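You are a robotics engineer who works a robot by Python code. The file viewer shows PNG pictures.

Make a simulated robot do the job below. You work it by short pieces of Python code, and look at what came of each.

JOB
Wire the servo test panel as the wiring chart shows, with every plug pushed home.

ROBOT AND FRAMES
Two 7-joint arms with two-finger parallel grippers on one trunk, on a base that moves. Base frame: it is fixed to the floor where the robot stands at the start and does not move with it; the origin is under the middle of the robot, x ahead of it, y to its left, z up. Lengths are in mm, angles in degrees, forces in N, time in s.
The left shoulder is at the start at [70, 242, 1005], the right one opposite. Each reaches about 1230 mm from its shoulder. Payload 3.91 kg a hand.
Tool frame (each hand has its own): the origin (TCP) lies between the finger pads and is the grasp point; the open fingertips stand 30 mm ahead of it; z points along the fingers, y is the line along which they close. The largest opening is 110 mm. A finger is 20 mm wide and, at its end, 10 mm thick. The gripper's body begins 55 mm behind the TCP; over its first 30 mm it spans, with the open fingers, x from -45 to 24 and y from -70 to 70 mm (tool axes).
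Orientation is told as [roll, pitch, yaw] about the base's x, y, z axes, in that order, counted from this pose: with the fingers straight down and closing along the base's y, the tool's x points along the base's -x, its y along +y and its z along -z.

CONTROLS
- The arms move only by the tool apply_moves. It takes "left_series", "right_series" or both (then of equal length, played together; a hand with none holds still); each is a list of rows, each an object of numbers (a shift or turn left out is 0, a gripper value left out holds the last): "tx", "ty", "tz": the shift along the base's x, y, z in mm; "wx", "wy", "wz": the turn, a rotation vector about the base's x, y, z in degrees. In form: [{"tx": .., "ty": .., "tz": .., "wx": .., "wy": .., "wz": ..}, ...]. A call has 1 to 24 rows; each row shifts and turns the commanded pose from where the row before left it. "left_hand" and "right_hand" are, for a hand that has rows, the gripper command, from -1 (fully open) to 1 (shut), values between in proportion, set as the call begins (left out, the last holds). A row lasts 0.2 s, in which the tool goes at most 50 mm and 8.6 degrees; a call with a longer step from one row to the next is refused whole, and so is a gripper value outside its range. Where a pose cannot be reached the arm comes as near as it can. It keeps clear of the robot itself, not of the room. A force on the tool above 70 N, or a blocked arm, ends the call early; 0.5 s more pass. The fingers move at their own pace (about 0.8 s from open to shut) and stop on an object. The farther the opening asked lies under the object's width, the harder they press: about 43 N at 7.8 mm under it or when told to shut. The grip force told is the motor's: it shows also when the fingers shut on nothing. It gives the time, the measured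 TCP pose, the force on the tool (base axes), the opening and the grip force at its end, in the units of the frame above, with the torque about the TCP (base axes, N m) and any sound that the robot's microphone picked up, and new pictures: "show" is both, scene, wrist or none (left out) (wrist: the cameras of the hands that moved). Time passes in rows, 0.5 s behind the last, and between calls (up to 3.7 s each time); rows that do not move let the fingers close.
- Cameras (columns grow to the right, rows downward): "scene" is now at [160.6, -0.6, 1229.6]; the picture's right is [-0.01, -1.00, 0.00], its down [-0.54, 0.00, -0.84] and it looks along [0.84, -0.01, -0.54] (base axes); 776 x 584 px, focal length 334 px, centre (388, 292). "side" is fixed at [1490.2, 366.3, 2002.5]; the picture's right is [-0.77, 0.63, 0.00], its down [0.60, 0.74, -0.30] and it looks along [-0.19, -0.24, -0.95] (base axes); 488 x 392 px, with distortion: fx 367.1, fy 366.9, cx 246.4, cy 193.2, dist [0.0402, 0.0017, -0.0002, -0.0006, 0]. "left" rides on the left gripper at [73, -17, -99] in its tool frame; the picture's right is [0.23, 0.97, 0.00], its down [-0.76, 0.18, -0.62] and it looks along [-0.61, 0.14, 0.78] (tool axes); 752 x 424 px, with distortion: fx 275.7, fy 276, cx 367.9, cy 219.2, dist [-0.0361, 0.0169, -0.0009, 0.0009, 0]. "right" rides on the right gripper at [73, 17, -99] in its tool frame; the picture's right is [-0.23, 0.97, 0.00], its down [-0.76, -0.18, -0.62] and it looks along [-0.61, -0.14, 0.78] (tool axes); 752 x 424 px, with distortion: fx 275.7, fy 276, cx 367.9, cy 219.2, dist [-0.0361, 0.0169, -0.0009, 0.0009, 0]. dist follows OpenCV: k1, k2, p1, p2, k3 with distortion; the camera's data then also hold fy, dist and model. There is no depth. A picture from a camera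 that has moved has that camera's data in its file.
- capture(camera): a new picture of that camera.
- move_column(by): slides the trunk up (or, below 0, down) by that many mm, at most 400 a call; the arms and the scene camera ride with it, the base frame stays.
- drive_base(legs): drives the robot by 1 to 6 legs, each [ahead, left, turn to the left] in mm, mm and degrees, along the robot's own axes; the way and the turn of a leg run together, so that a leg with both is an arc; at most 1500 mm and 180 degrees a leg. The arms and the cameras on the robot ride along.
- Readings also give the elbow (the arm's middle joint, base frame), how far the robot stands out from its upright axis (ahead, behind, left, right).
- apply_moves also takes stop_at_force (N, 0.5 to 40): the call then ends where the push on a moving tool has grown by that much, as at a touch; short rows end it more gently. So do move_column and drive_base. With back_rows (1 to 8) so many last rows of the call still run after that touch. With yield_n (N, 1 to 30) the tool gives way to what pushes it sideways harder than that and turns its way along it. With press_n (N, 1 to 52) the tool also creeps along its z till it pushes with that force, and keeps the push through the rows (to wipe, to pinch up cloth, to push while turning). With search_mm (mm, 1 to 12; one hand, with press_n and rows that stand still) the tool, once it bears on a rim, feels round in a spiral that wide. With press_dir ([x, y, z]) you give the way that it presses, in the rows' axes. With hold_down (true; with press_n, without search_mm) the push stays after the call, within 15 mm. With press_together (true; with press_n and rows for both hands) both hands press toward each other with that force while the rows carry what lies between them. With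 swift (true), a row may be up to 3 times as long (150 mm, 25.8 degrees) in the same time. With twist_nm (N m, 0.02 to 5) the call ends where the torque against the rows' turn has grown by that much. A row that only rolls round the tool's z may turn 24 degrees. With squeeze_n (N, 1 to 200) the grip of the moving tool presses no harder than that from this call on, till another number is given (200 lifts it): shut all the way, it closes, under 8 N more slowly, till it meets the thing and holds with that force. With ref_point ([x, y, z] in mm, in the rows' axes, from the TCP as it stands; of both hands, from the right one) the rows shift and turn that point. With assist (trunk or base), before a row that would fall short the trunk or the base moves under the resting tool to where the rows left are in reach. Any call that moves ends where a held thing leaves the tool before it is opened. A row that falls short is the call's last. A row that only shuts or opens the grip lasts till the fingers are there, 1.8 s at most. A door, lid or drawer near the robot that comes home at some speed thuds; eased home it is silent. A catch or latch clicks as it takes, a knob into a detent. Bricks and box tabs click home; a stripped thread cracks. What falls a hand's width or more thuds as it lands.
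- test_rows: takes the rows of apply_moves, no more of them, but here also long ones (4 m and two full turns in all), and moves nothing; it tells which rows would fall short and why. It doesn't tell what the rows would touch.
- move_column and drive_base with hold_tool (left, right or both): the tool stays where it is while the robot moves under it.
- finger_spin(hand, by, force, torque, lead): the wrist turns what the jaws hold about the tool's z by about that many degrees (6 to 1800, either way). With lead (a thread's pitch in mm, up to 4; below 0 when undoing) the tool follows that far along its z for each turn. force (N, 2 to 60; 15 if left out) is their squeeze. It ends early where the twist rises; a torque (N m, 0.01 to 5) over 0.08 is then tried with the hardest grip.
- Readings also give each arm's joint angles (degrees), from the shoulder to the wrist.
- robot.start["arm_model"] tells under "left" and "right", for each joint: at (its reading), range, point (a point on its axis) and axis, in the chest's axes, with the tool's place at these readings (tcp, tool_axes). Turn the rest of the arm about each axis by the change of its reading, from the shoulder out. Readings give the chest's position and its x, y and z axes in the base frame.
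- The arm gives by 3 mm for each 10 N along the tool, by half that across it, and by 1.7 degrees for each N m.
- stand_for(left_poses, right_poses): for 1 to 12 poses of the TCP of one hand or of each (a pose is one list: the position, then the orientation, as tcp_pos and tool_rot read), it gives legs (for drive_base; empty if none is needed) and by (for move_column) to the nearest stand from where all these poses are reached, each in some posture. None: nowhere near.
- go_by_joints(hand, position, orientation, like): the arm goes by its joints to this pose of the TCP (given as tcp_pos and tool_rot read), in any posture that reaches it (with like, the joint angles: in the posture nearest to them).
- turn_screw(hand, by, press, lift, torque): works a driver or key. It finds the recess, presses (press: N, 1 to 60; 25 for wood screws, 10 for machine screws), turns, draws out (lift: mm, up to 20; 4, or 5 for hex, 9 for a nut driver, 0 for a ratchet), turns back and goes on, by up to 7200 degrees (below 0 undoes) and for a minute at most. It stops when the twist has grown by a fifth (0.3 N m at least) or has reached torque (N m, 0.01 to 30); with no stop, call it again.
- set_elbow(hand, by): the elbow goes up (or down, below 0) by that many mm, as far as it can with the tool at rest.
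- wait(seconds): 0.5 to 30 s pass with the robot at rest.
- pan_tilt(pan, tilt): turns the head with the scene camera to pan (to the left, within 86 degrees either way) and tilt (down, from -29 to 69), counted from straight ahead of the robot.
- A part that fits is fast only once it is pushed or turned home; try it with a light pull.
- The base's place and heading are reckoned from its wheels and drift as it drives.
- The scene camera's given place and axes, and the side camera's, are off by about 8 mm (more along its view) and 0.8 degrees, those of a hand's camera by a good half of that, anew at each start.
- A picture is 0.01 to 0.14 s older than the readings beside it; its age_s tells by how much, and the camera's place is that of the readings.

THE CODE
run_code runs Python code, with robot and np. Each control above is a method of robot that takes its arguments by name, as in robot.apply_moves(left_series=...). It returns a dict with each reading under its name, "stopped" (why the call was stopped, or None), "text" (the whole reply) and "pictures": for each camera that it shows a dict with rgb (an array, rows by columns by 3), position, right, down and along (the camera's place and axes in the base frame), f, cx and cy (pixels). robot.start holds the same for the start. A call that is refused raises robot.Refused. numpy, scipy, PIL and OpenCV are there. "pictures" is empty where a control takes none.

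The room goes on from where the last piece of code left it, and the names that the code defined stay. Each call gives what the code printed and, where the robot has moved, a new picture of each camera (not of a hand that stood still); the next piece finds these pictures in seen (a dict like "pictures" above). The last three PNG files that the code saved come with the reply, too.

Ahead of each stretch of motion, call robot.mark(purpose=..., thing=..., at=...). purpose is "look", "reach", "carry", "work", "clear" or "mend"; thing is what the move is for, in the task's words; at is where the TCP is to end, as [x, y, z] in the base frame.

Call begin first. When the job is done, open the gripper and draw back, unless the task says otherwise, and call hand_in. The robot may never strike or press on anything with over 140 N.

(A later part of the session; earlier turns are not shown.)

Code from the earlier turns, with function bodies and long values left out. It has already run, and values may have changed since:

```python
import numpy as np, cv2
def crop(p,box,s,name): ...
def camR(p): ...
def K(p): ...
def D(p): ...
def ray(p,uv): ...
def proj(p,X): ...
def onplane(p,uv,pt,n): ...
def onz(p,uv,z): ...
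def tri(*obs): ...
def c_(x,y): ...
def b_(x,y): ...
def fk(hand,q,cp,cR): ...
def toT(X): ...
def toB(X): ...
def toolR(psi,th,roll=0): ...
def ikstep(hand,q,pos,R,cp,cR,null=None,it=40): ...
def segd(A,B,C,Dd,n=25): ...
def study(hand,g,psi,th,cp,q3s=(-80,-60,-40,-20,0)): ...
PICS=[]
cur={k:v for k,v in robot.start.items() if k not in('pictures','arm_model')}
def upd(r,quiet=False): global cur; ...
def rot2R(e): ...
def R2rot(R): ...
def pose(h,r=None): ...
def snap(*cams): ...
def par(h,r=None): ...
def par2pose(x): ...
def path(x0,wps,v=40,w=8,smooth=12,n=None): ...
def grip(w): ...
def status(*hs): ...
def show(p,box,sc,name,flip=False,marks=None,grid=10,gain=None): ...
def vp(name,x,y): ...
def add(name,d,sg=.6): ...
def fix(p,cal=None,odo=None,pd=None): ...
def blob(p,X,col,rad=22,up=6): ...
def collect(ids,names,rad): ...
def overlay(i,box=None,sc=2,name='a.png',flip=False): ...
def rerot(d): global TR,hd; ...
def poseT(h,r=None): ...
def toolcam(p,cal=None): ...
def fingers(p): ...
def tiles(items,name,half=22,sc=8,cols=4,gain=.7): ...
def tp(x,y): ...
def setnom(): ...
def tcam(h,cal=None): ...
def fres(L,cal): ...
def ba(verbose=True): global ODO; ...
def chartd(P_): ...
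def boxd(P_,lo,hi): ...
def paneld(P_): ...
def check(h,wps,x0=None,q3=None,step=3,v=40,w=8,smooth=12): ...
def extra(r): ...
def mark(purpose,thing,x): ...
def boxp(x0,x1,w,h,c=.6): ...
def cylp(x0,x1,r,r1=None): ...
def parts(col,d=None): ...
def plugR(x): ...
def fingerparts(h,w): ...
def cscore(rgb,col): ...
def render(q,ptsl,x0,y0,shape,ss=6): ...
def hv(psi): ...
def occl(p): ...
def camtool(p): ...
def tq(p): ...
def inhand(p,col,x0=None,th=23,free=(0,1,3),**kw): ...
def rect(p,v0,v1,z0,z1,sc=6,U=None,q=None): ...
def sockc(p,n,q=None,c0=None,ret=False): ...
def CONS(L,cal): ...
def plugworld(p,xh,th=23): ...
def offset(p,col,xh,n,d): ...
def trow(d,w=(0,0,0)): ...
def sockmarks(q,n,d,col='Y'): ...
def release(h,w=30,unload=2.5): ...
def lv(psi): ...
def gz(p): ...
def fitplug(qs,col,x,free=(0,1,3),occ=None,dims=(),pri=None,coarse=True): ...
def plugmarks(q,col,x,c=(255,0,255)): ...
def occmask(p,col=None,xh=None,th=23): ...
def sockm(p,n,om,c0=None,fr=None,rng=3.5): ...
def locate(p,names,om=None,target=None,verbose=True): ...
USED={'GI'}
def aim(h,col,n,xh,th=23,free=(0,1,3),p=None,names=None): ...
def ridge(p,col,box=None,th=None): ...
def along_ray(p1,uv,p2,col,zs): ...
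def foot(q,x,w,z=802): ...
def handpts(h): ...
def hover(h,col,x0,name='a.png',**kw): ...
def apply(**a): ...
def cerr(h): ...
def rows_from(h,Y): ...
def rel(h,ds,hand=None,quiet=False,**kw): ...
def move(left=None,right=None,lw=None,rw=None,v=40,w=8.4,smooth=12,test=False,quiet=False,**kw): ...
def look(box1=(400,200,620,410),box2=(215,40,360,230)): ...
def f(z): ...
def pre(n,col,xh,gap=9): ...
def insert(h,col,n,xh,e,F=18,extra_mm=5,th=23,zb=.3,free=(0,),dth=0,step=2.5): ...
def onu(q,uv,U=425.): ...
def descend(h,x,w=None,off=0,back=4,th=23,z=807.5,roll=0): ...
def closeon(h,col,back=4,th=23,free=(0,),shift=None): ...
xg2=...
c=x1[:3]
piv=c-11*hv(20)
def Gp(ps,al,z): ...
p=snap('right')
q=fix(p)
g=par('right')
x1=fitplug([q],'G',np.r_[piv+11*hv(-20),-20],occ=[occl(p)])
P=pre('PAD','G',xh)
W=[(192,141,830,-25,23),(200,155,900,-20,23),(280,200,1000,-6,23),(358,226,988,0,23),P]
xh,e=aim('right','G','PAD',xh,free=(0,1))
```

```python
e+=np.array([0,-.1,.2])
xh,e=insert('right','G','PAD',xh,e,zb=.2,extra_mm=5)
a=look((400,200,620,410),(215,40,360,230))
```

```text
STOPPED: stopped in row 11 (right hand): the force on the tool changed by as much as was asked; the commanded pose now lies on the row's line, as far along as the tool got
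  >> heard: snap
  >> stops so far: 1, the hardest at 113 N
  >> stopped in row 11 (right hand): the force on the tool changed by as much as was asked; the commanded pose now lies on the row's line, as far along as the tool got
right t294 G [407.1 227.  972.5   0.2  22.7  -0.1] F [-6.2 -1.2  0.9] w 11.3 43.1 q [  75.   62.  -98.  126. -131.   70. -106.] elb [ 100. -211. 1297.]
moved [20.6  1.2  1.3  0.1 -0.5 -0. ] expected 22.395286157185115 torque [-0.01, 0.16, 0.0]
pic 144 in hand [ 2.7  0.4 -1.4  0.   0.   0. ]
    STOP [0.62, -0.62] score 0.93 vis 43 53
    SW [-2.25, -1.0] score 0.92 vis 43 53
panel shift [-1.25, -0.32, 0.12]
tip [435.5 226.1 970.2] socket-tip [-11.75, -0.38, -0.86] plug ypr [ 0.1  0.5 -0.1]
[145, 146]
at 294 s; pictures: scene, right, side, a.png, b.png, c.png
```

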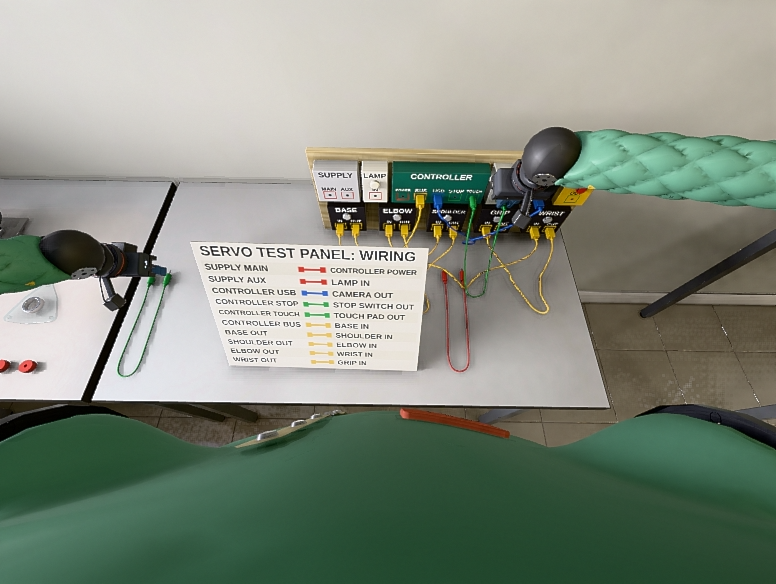

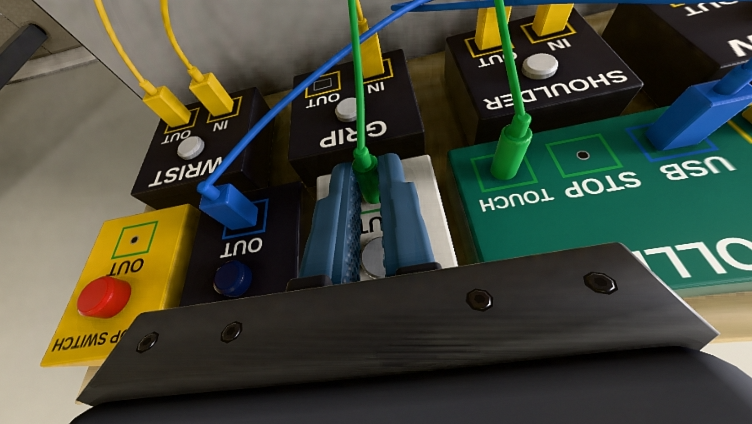

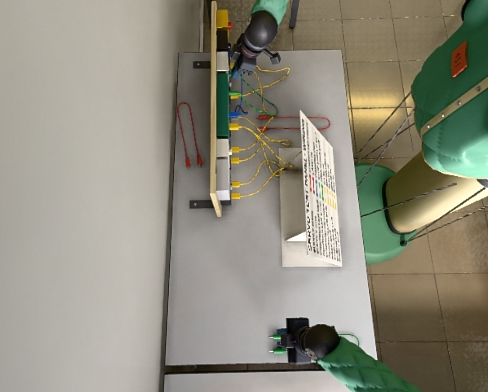

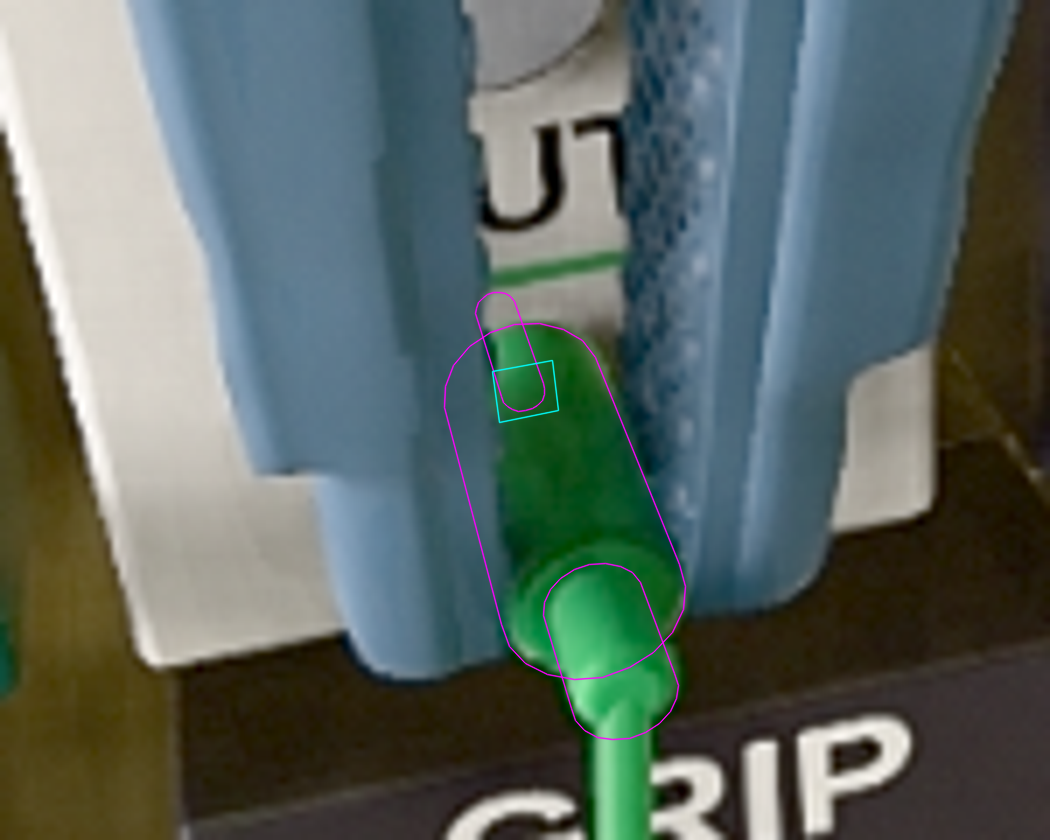

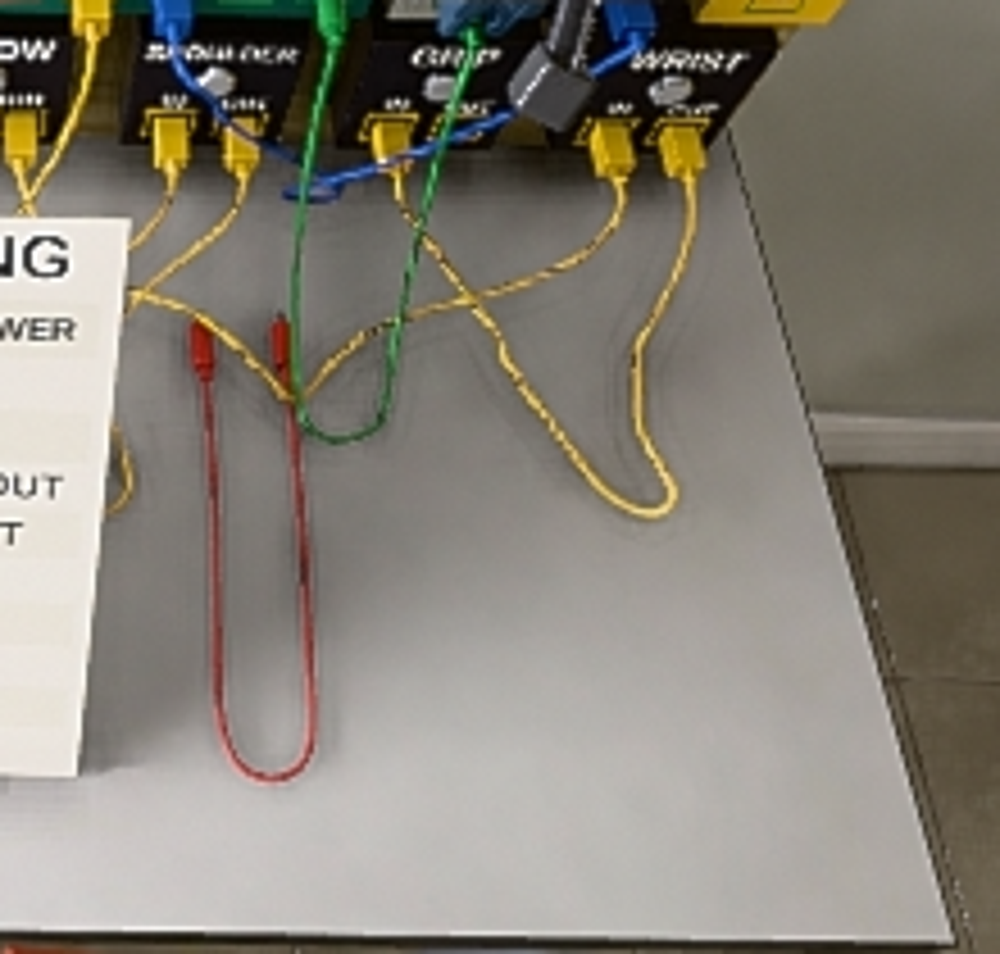

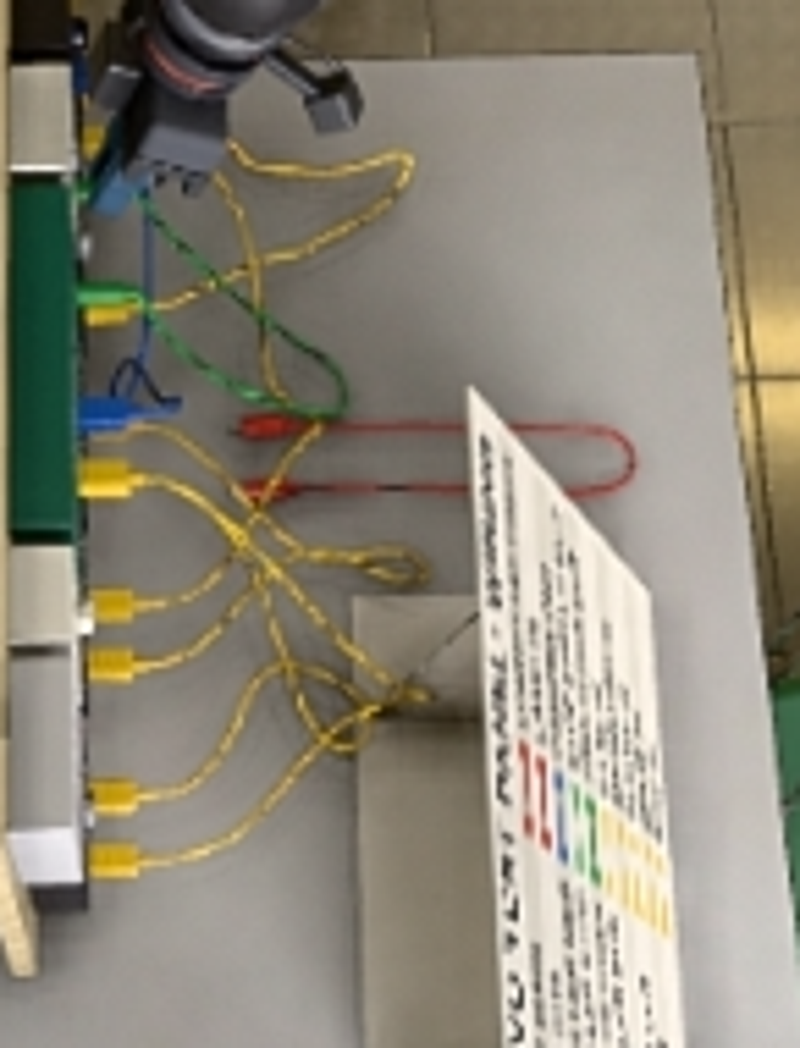

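```python
USED.add('PAD')
qs=fix(a[0]);qd=fix(a[1])
for uv in[(272,779),(300,765),(312,720),(216,720),(281,345),(201,345)]: print(onz(qs,vp('b.png',*uv),802 if uv[1]>500 else 806.7).round(1))
print(onz(qd,vp('c.png',634,462),802).round(1))
W=[(386,227,1000,0,21),(330,240,1025,-8,17),(150,290,950,-35,5),(84,303,850,-45,0)]
W2=[(84,303,803.5,-45,0),(45,280,806,-40,0),(25,200,806,-22,0),(28,120,806,-10,0)]
check('right',W+W2,step=2);move(right=W+W2,test=True)
```

```text
[ 64.4 322.  802. ]
[ 71.6 307.4 802. ]
[ 94.6 299.2 802. ]
[ 93.8 347.7 802. ]
[310.7 296.5 806.7]
[309.8 342.  806.7]
[ 64.4 324.3 802. ]
0 [395. 227. 987.   0.  22.  -0.] [  76.   62.  -98.  127. -129.   71. -106.] 17 152 40 218 145
2 [ 332.  240. 1021.   -8.   17.    0.] [  79.   63.  -98.  134. -123.   79.  -96.] 10 129 96 214 201
4 [265. 258. 998. -18.  13.   0.] [  75.   61.  -98.  139. -124.   84.  -80.] 5 95 127 181 221
6 [197. 277. 970. -28.   8.   0.] [  69.   60.  -98.  143. -125.   86.  -65.] 1 72 173 158 244
8 [137. 292. 931. -37.   4.   0.] [  61.   59.  -98.  145. -129.   86.  -53.] -1 68 223 145 267
10 [ 96. 301. 868. -43.   1.   0.] [  51.   58.  -98.  142. -136.   83.  -47.] 2 63 259 139 283
12 [ 76. 298. 806. -44.   0.   0.] [  44.   58.  -98.  138. -143.   80.  -48.] 6 62 278 135 298
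14 [ 37. 247. 806. -32.   0.   0.] [  39.   65.  -98.  141. -147.   76.  -62.] 3 124 321 197 339
16 [ 26. 177. 806. -19.   0.   0.] [  38.   75.  -98.  141. -147.   68.  -82.] 3 196 339 262 353
18 [ 28. 120. 806. -10.   0.   0.] [  38.   82.  -98.  139. -145.   62.  -96.] 5 249 344 311 354
min: joint margin, hand-chart, hand-panel, forearm-chart, forearm-panel [ -1  59  40 134 145]
18 right hand would fall short: row 8 (row 8: joint 4 at its end (1 is at the shoulder); short by 25.0 mm and 4.0 degrees; another posture of the arm reaches the last pose; with assist the robot looks for a place from which the rows are in reach)
at 294 s; pictures: scene, side
```

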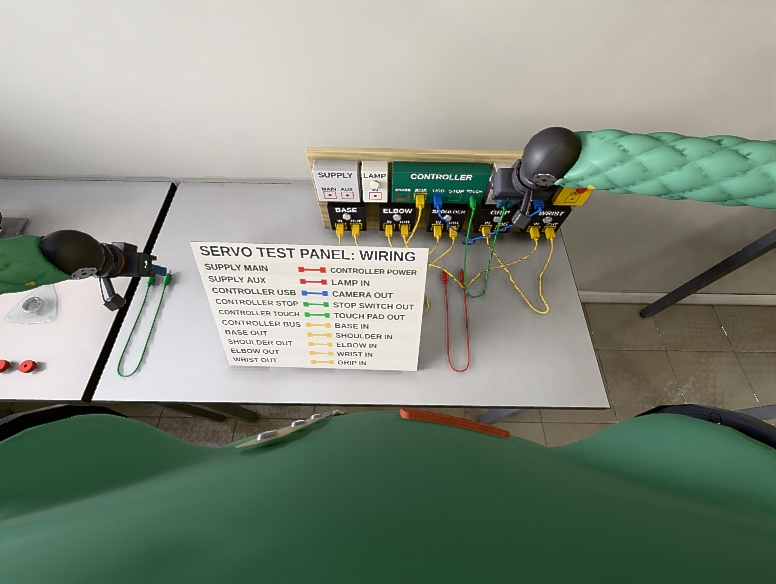

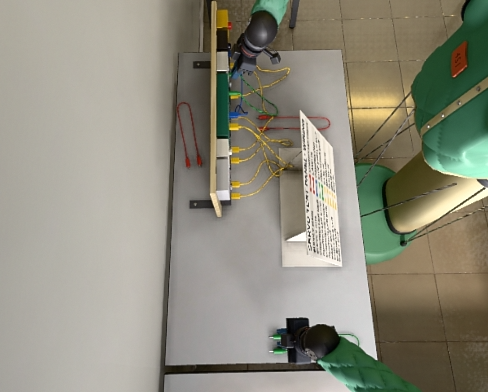

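```python
W=[(386,227,1000,0,21),(335,238,1005,-8,16),(240,265,935,-22,6),(130,295,868,-38,0),(72,307,838,-45,0)]
W2=[(72,307,803.5,-45,0),(35,285,806,-40,0),(22,210,806,-22,0),(28,112,806,-8,0)]
check('right',W+W2,step=3)
if move(right=W+W2,test=True):
    mark('clear','green plug in TOUCH PAD OUT',W[0]);release('right',22)
    mark('reach','bend of the near red lead',W2[0]);move(right=W)
    p=snap('right');q=fix(p)
    show(p,(250,20,500,220),4,'a.png',True,gain=.8,marks=foot(q,np.r_[W2[0],0],22,801)+[(proj(q,(72,307,802)),(0,255,255))])
```

```text
2 [326. 241. 997.  -9.  15.   0.] [  76.   62.  -98.  133. -124.   78.  -94.] 11 118 81 201 185
5 [232. 267. 930. -23.   6.   0.] [  67.   60.  -98.  136. -124.   81.  -76.] 8 81 138 145 193
8 [133. 294. 870. -37.   0.   0.] [  55.   58.  -98.  139. -132.   81.  -56.] 5 62 223 129 248
11 [ 60. 300. 805. -43.   0.   0.] [  42.   58.  -98.  139. -144.   80.  -47.] 5 65 295 141 314
14 [ 23. 210. 806. -22.   0.   0.] [  37.   71.  -98.  142. -148.   72.  -74.] 2 165 340 235 354
17 [ 28. 112. 806.  -8.   0.   0.] [  38.   83.  -98.  139. -145.   61.  -99.] 5 256 346 318 355
min: joint margin, hand-chart, hand-panel, forearm-chart, forearm-panel [  2  59  41 128 145]
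18 every row is in reach
  >> stops so far: 1, the hardest at 113 N
  >> stops so far: 1, the hardest at 113 N
right t297 G [ 68.7 306.1 839.5 -45.1   0.1  -0.1] F [-0.2 -0.3 -0.5] w 22.4 0.1 q [  51.   57. -104.  142. -141.   81.  -41.] elb [  70. -189. 1163.]
   err [array([-1.7, -0.4,  0.8])]
at 297 s; pictures: scene, right, side, a.png
```

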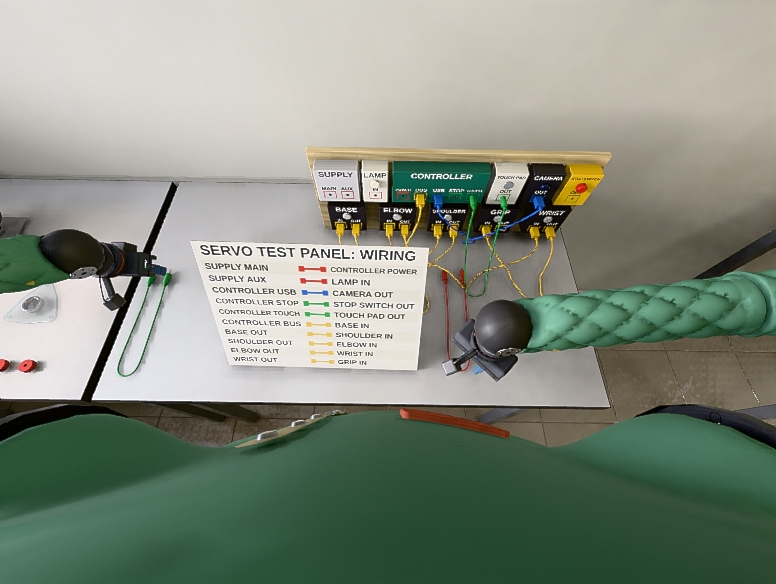

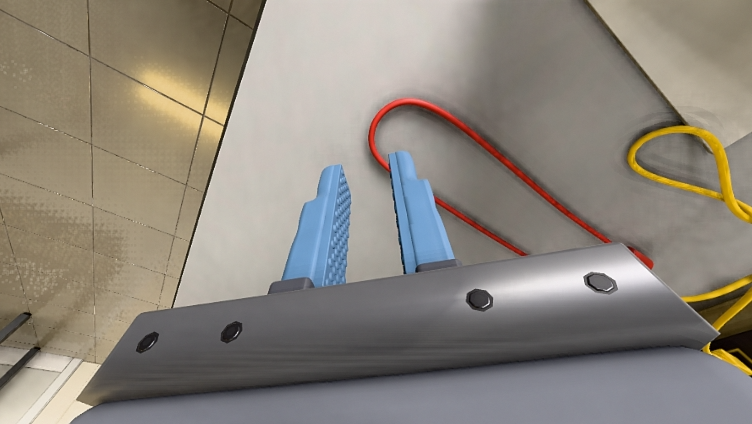

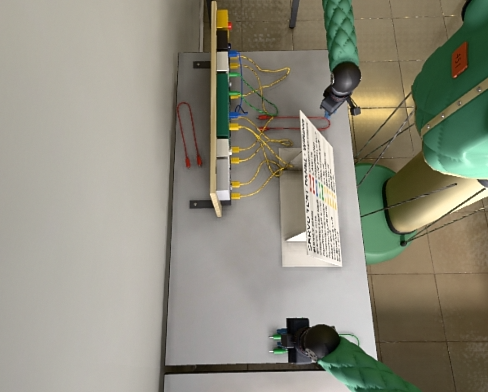

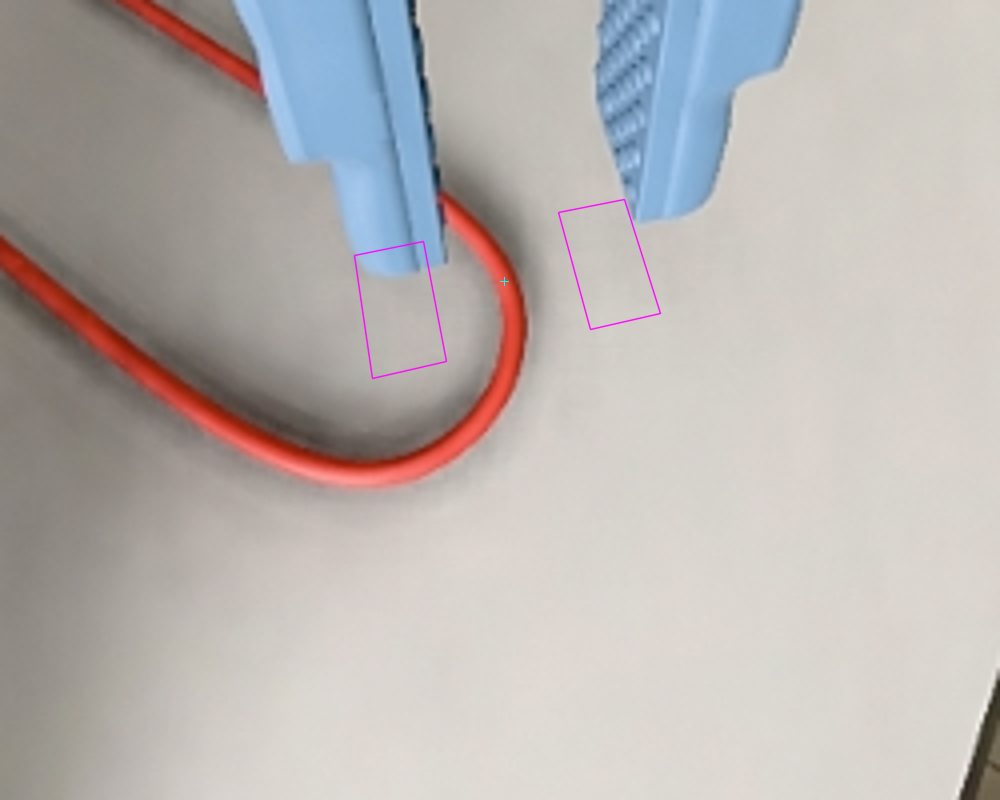

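```python
descend('right',np.array([72,307,802,-45.]),back=0,th=0,z=804.6)
rel('right',[(0,0,-.9)]*3,stop_at_force=4)
if cur['right_ft_force'][2]<1.5: rel('right',[(0,0,-.7)]*2,stop_at_force=4)
rel('right',[(0,0,0)],hand=0)
p=snap('right');show(p,(280,90,460,230),6,'a.png',True,gain=.8)
```

```text
>> stops so far: 1, the hardest at 113 N
right t299 G [ 72.6 307.  805.1 -45.    0.1  -0.1] F [ 0.4 -1.4 -0.2] w 22.4 0.1 q [  49.   56. -105.  139. -143.   79.  -42.] elb [  67. -180. 1150.]
STOPPED: stopped in row 3 (right hand): the force on the tool changed by as much as was asked; the commanded pose now lies on the row's line, as far along as the tool got
  >> stops so far: 1, the hardest at 113 N
  >> stopped in row 3 (right hand): the force on the tool changed by as much as was asked; the commanded pose now lies on the row's line, as far along as the tool got
right t300 G [ 72.6 306.4 802.7 -45.   -0.   -0.1] F [ 0.1 -0.8  0.1] w 22.4 0.2 q [  49.   56. -105.  139. -143.   78.  -42.] elb [  68. -177. 1150.]
  >> stops so far: 1, the hardest at 113 N
right t300 G [ 72.7 306.5 802.6 -45.    0.1   0. ] F [-0.1  0.   2. ] w 22.4 0.0 q [  49.   56. -105.  139. -144.   78.  -42.] elb [  68. -177. 1150.]
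  >> stops so far: 1, the hardest at 113 N
right t302 G [ 72.6 306.3 802.6 -45.    0.1  -0.1] F [-0.2  0.5  3.4] w 1.7 43.4 q [  49.   56. -105.  139. -143.   78.  -42.] elb [  68. -177. 1150.]
at 302 s; pictures: scene, right, side, a.png
```

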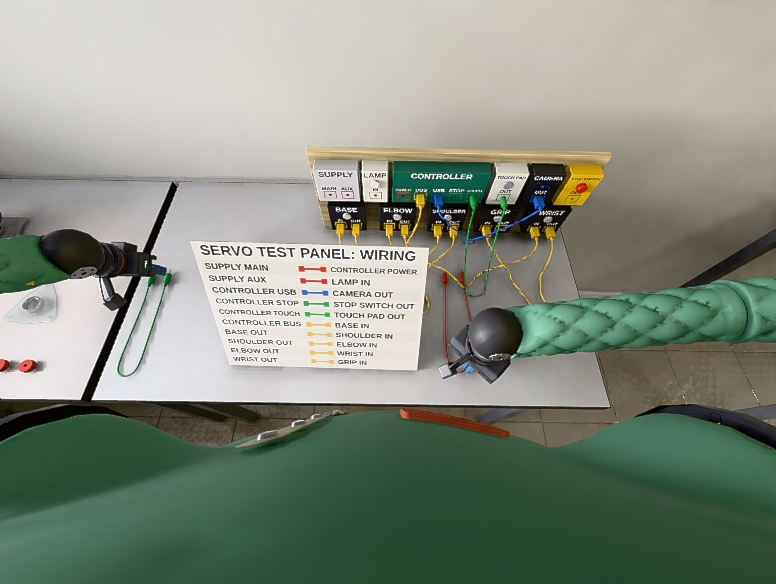

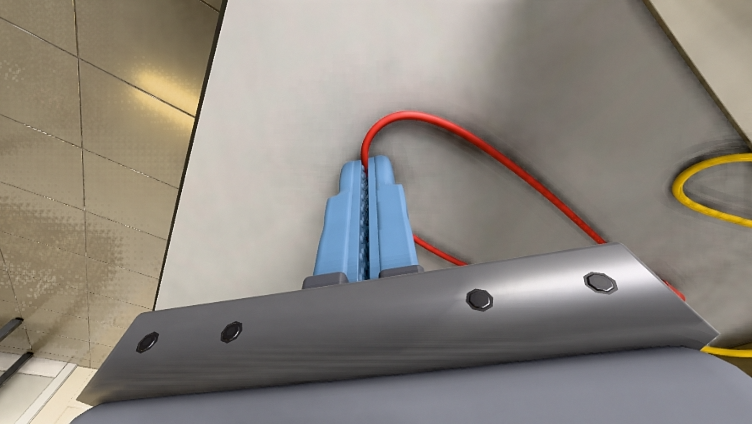

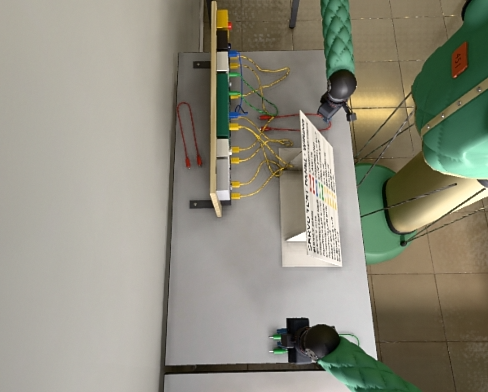

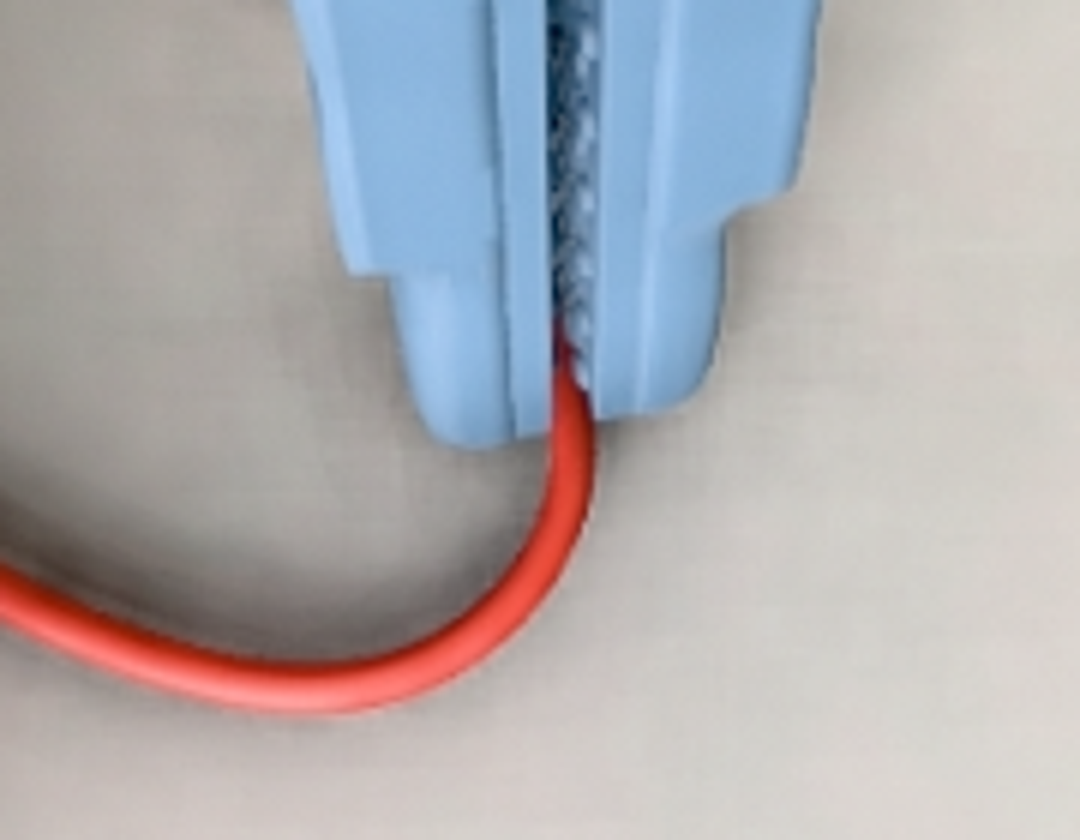

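```python
W2=[(66,305,807,-45,0),(30,288,807,-42,0),(18,215,807,-25,0),(26,120,806,-6,0)]
mark('carry','near red lead, out from under the yellow leads',W2[-1])
move(right=W2,v=20,w=6,smooth=6)
a=look((400,200,620,410),(215,40,360,230))
```

```text
>> stops so far: 1, the hardest at 113 N
right t304 G [ 25.9 121.1 805.8  -6.1  -0.3   0.1] F [ 0.8  0.6 -0.4] w 1.7 42.6 q [  54.   82. -116.  140. -146.   60.  -97.] elb [ -93. -284. 1297.]
   err [array([ 0.1,  0.7, -0.1])]
[149, 150]
at 304 s; pictures: scene, right, side, b.png, c.png
```

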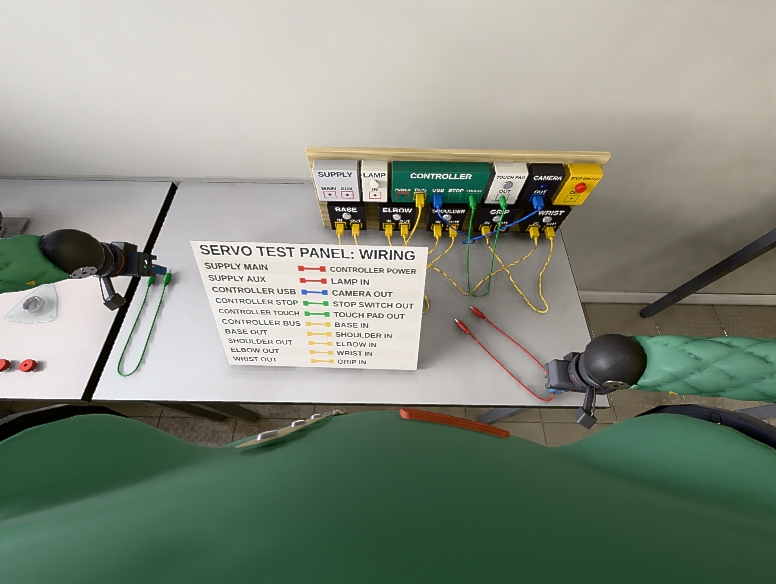

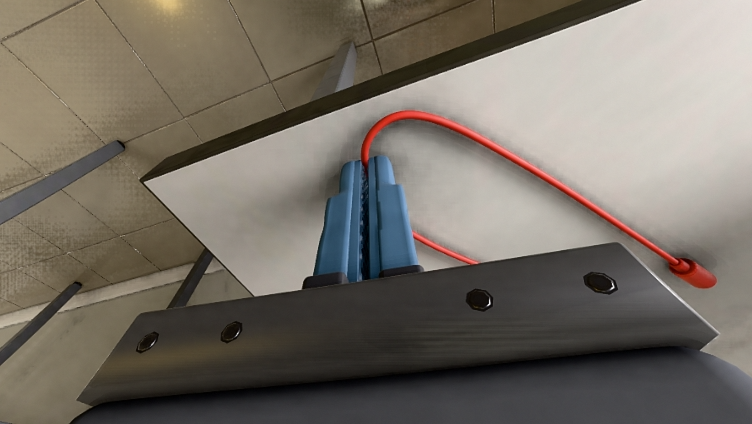

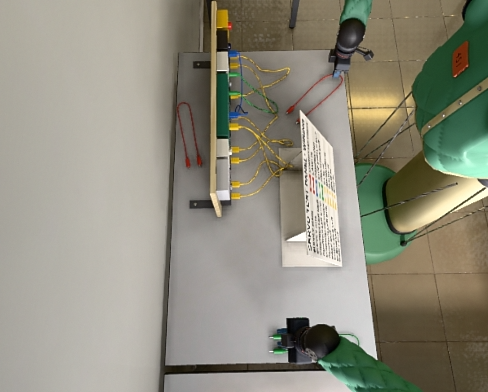

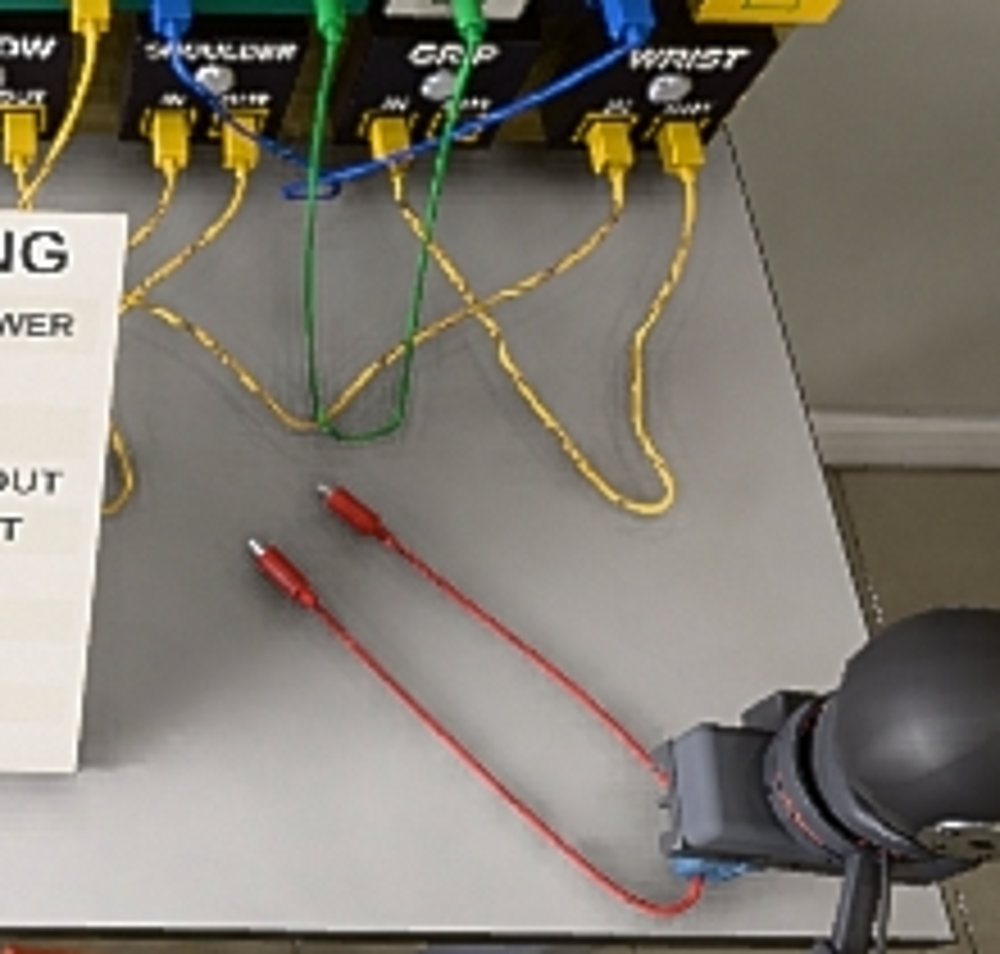

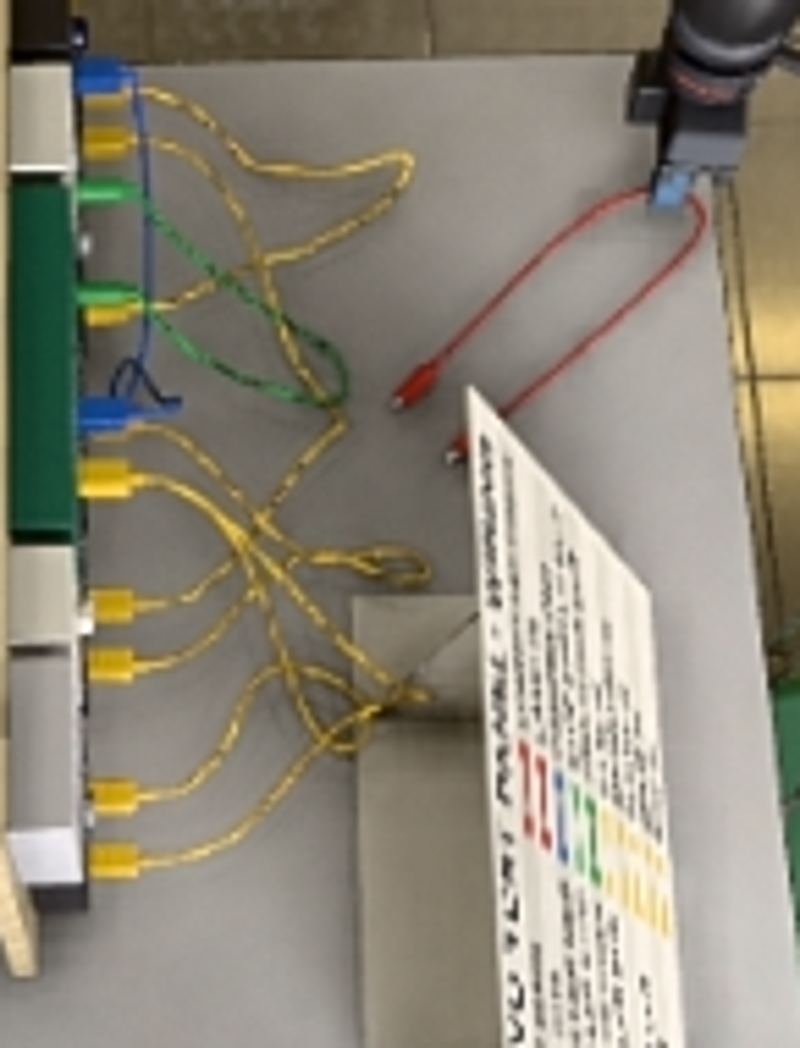

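```python
qs=fix(a[0]);qd=fix(a[1])
xr=[]
for uv in[(351,510),(282,572)]:
    c=onz(qs,vp('b.png',*uv),806.7);xr.append(fitplug([qs],'R',(c[0],c[1],806.7,40)))
print(xr)
g=xr[0][:3]-4*hv(xr[0][3])
W=[(30,124,830,-3,2),(130,195,860,22,14),(g[0],g[1],850,xr[0][3],23)]
check('right',W,step=3)
if move(right=W,test=True):
    mark('clear','near red lead',W[0]);rel('right',[(0,0,-2),(0,0,0)],hand=23,quiet=True)
    mark('reach','plug of the near red lead',(g[0],g[1],807,xr[0][3],23));move(right=W)
    xra=hover('right','R',(xr[0][0],xr[0][1],xr[0][3]),name='b.png')
    print(fitplug([fix(PICS[-1])],'R',xra,dims=('L','W'),occ=[occl(PICS[-1])]))
    g=xg2[:3]-4*hv(0);mark('reach','plug of the far green lead',(g[0],g[1],807,0,23))
    if descend('left',xg2,back=4,z=807.2): xh=closeon('left','G',4)
```

```text
[array([206.6, 267.4, 806.7,  48.3,   0. ,   0. ]), array([169.9, 307.4, 806.7,  40.4,   0. ,   0. ])]
2 [ 80. 160. 845.  10.   8.   0.] [  60.   78. -116.  143. -149.   63. -107.] 1 197 304 280 331
5 [154. 217. 857.  30.  17.   0.] [  66.   72. -116.  140. -150.   58. -123.] 4 140 227 235 282
8 [204. 264. 850.  48.  23.   0.] [  68.   67. -116.  135. -147.   48. -139.] 9 108 173 203 233
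min: joint margin, hand-chart, hand-panel, forearm-chart, forearm-panel [  1 108 173 203 233]
9 every row is in reach
  >> stops so far: 1, the hardest at 113 N
  >> stops so far: 1, the hardest at 113 N
right t308 G [202.8 264.3 849.7  48.2  22.9   0.3] F [ 0.3  0.3 -0.2] w 22.8 0.0 q [  66.   68. -114.  136. -148.   48. -140.] elb [  40. -238. 1268.]
   err [array([-0.9, -0.1, -0.2])]
pic 151 plug [207.1 265.2 806.7  47.7   0.    0. ]
(array([207.1, 265.2, 806.7,  47.7,   0. ,   0. ]), {'L': 26.79, 'W': 12.64})
  >> stops so far: 1, the hardest at 113 N
left t309 G [ 285.3 1044.7  807.9   -0.5   23.1    0. ] F [ 0.3 -0.3  0. ] w 22.4 0.1 q [  77.   84. -123.  116. -142.   36. -120.] elb [-112. 1263. 1339.]
  >> stops so far: 1, the hardest at 113 N
left t310 G [ 285.3 1044.7  808.3    0.    23.     0. ] F [0.3 0.4 0.5] w 11.0 42.7 q [  77.   84. -123.  116. -142.   36. -120.] elb [-112. 1263. 1339.]
pic 152 in hand [ 2.  0. -1.  0.  0.  0.]
at 310 s; pictures: scene, right, left, side, b.png, h.png
```

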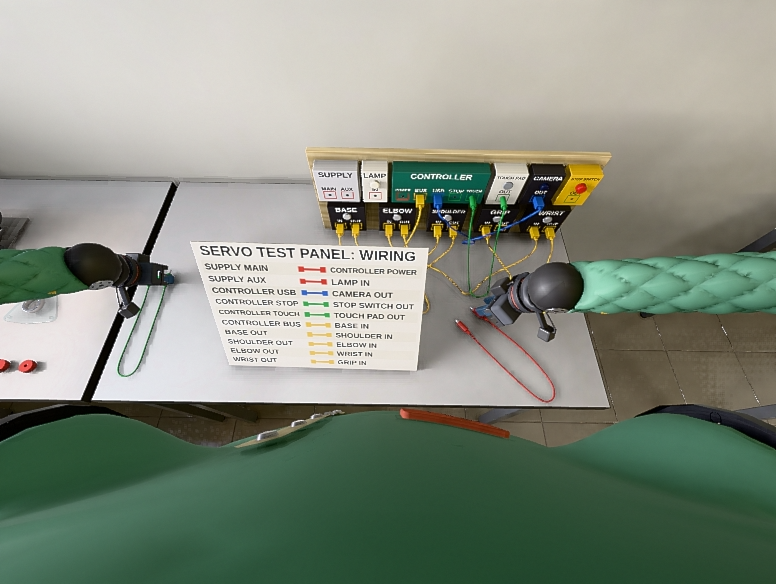

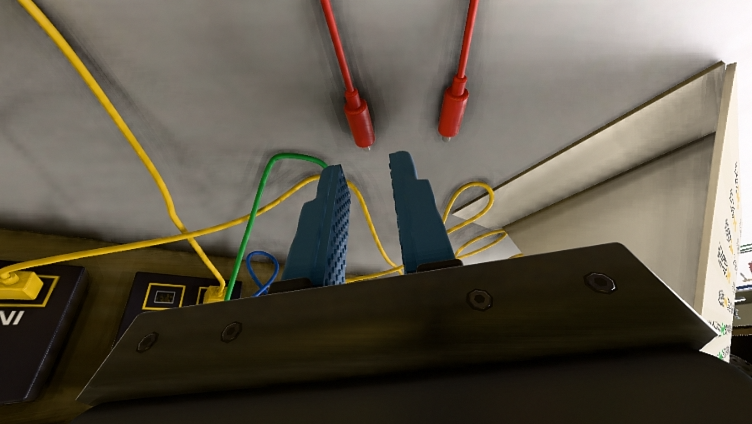

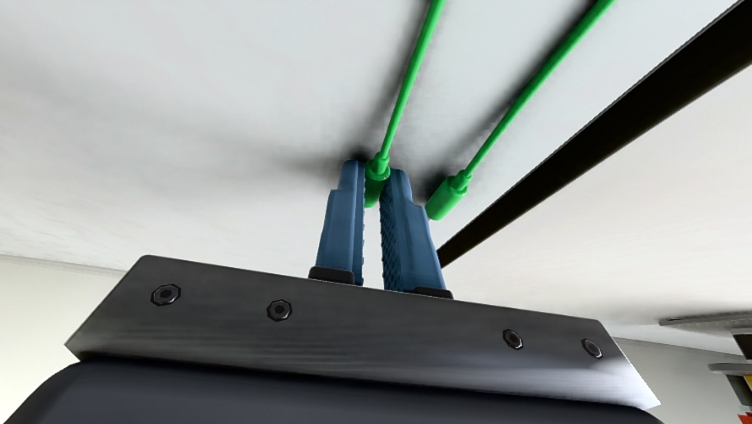

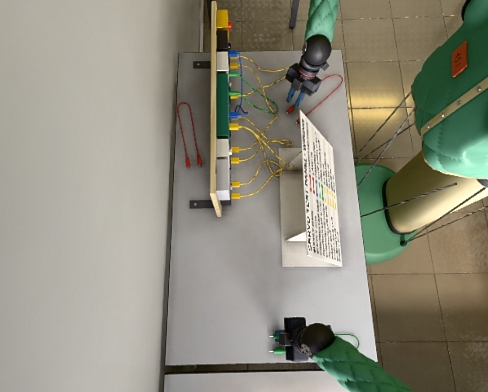

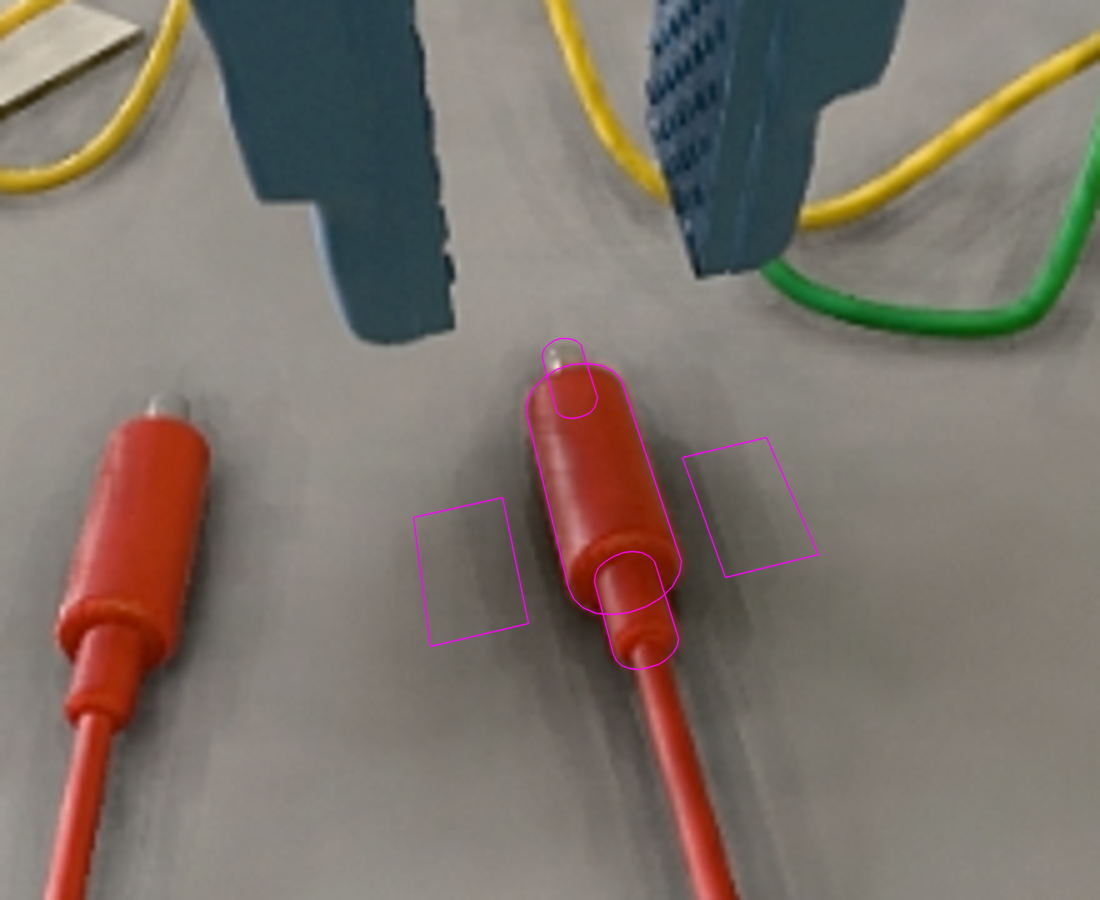

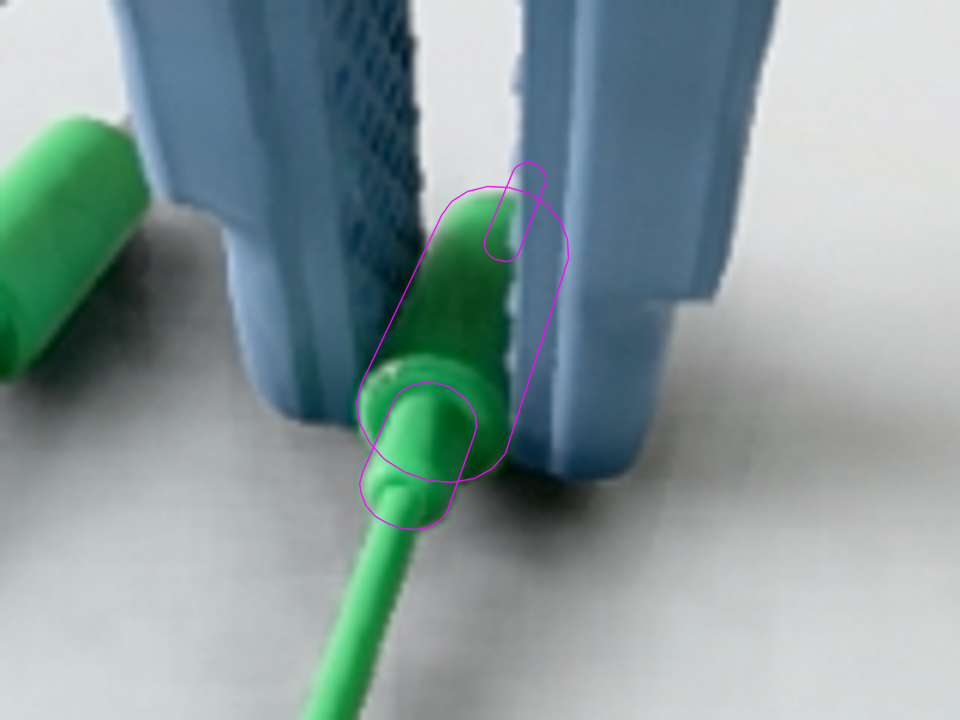

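```python
xh0=xh.copy();P=pre('STOP','G',xh)
W=[(295,1043,850,0,23),(400,1010,925,0,23),(435,900,1000,0,22),(385,730,1050,0,20)]
W2=[(355,600,1058,0,19),(355,400,1040,0,18),(374,338,995,0,21),P]
check('left',W+W2,step=4)
if move(left=W+W2,test=True):
    mark('carry','green plug to CONTROLLER STOP',P);move(left=W,v=34)
    a=look((100,150,400,400),(190,170,390,380))
```

```text
0 [ 290. 1044.  827.    0.   23.    0.] [  79.   84. -123.  116. -138.   37. -123.] 24 157 356 173 421
4 [ 397. 1007.  925.    0.   23.    0.] [  92.   78. -123.  114. -123.   46. -129.] 24 140 248 162 316
8 [ 430.  883. 1005.    0.   22.    0.] [ 100.   68. -123.  120. -119.   56. -118.] 24 68 168 148 270
12 [ 388.  738. 1047.    0.   20.    0.] [ 104.   56. -123.  128. -118.   64. -100.] 16 69 100 161 228
16 [ 355.  586. 1057.    0.   19.    0.] [ 106.   37. -123.  130. -116.   66.  -82.] 14 71 117 170 220
20 [ 355.  430. 1043.    0.   18.    0.] [ 107.   16. -123.  121. -109.   62.  -71.] 23 60 105 164 208
24 [386. 336. 971.   0.  23.   0.] [  99.    5. -123.  109. -117.   64.  -66.] 24 81 36 108 135
min: joint margin, hand-chart, hand-panel, forearm-chart, forearm-panel [ 14  60  36 108 135]
25 every row is in reach
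  >> stops so far: 1, the hardest at 113 N
left t314 G [ 384.5  728.8 1050.5   -0.2   20.     0.2] F [-1.1 -0.1 -0.3] w 11.0 43.1 q [  92.   58. -110.  130. -121.   71. -102.] elb [ 116. 1177. 1388.]
   err [array([-0.6, -1.1,  0.4])]
[153, 154]
at 314 s; pictures: scene, left, side, b.png, c.png
```

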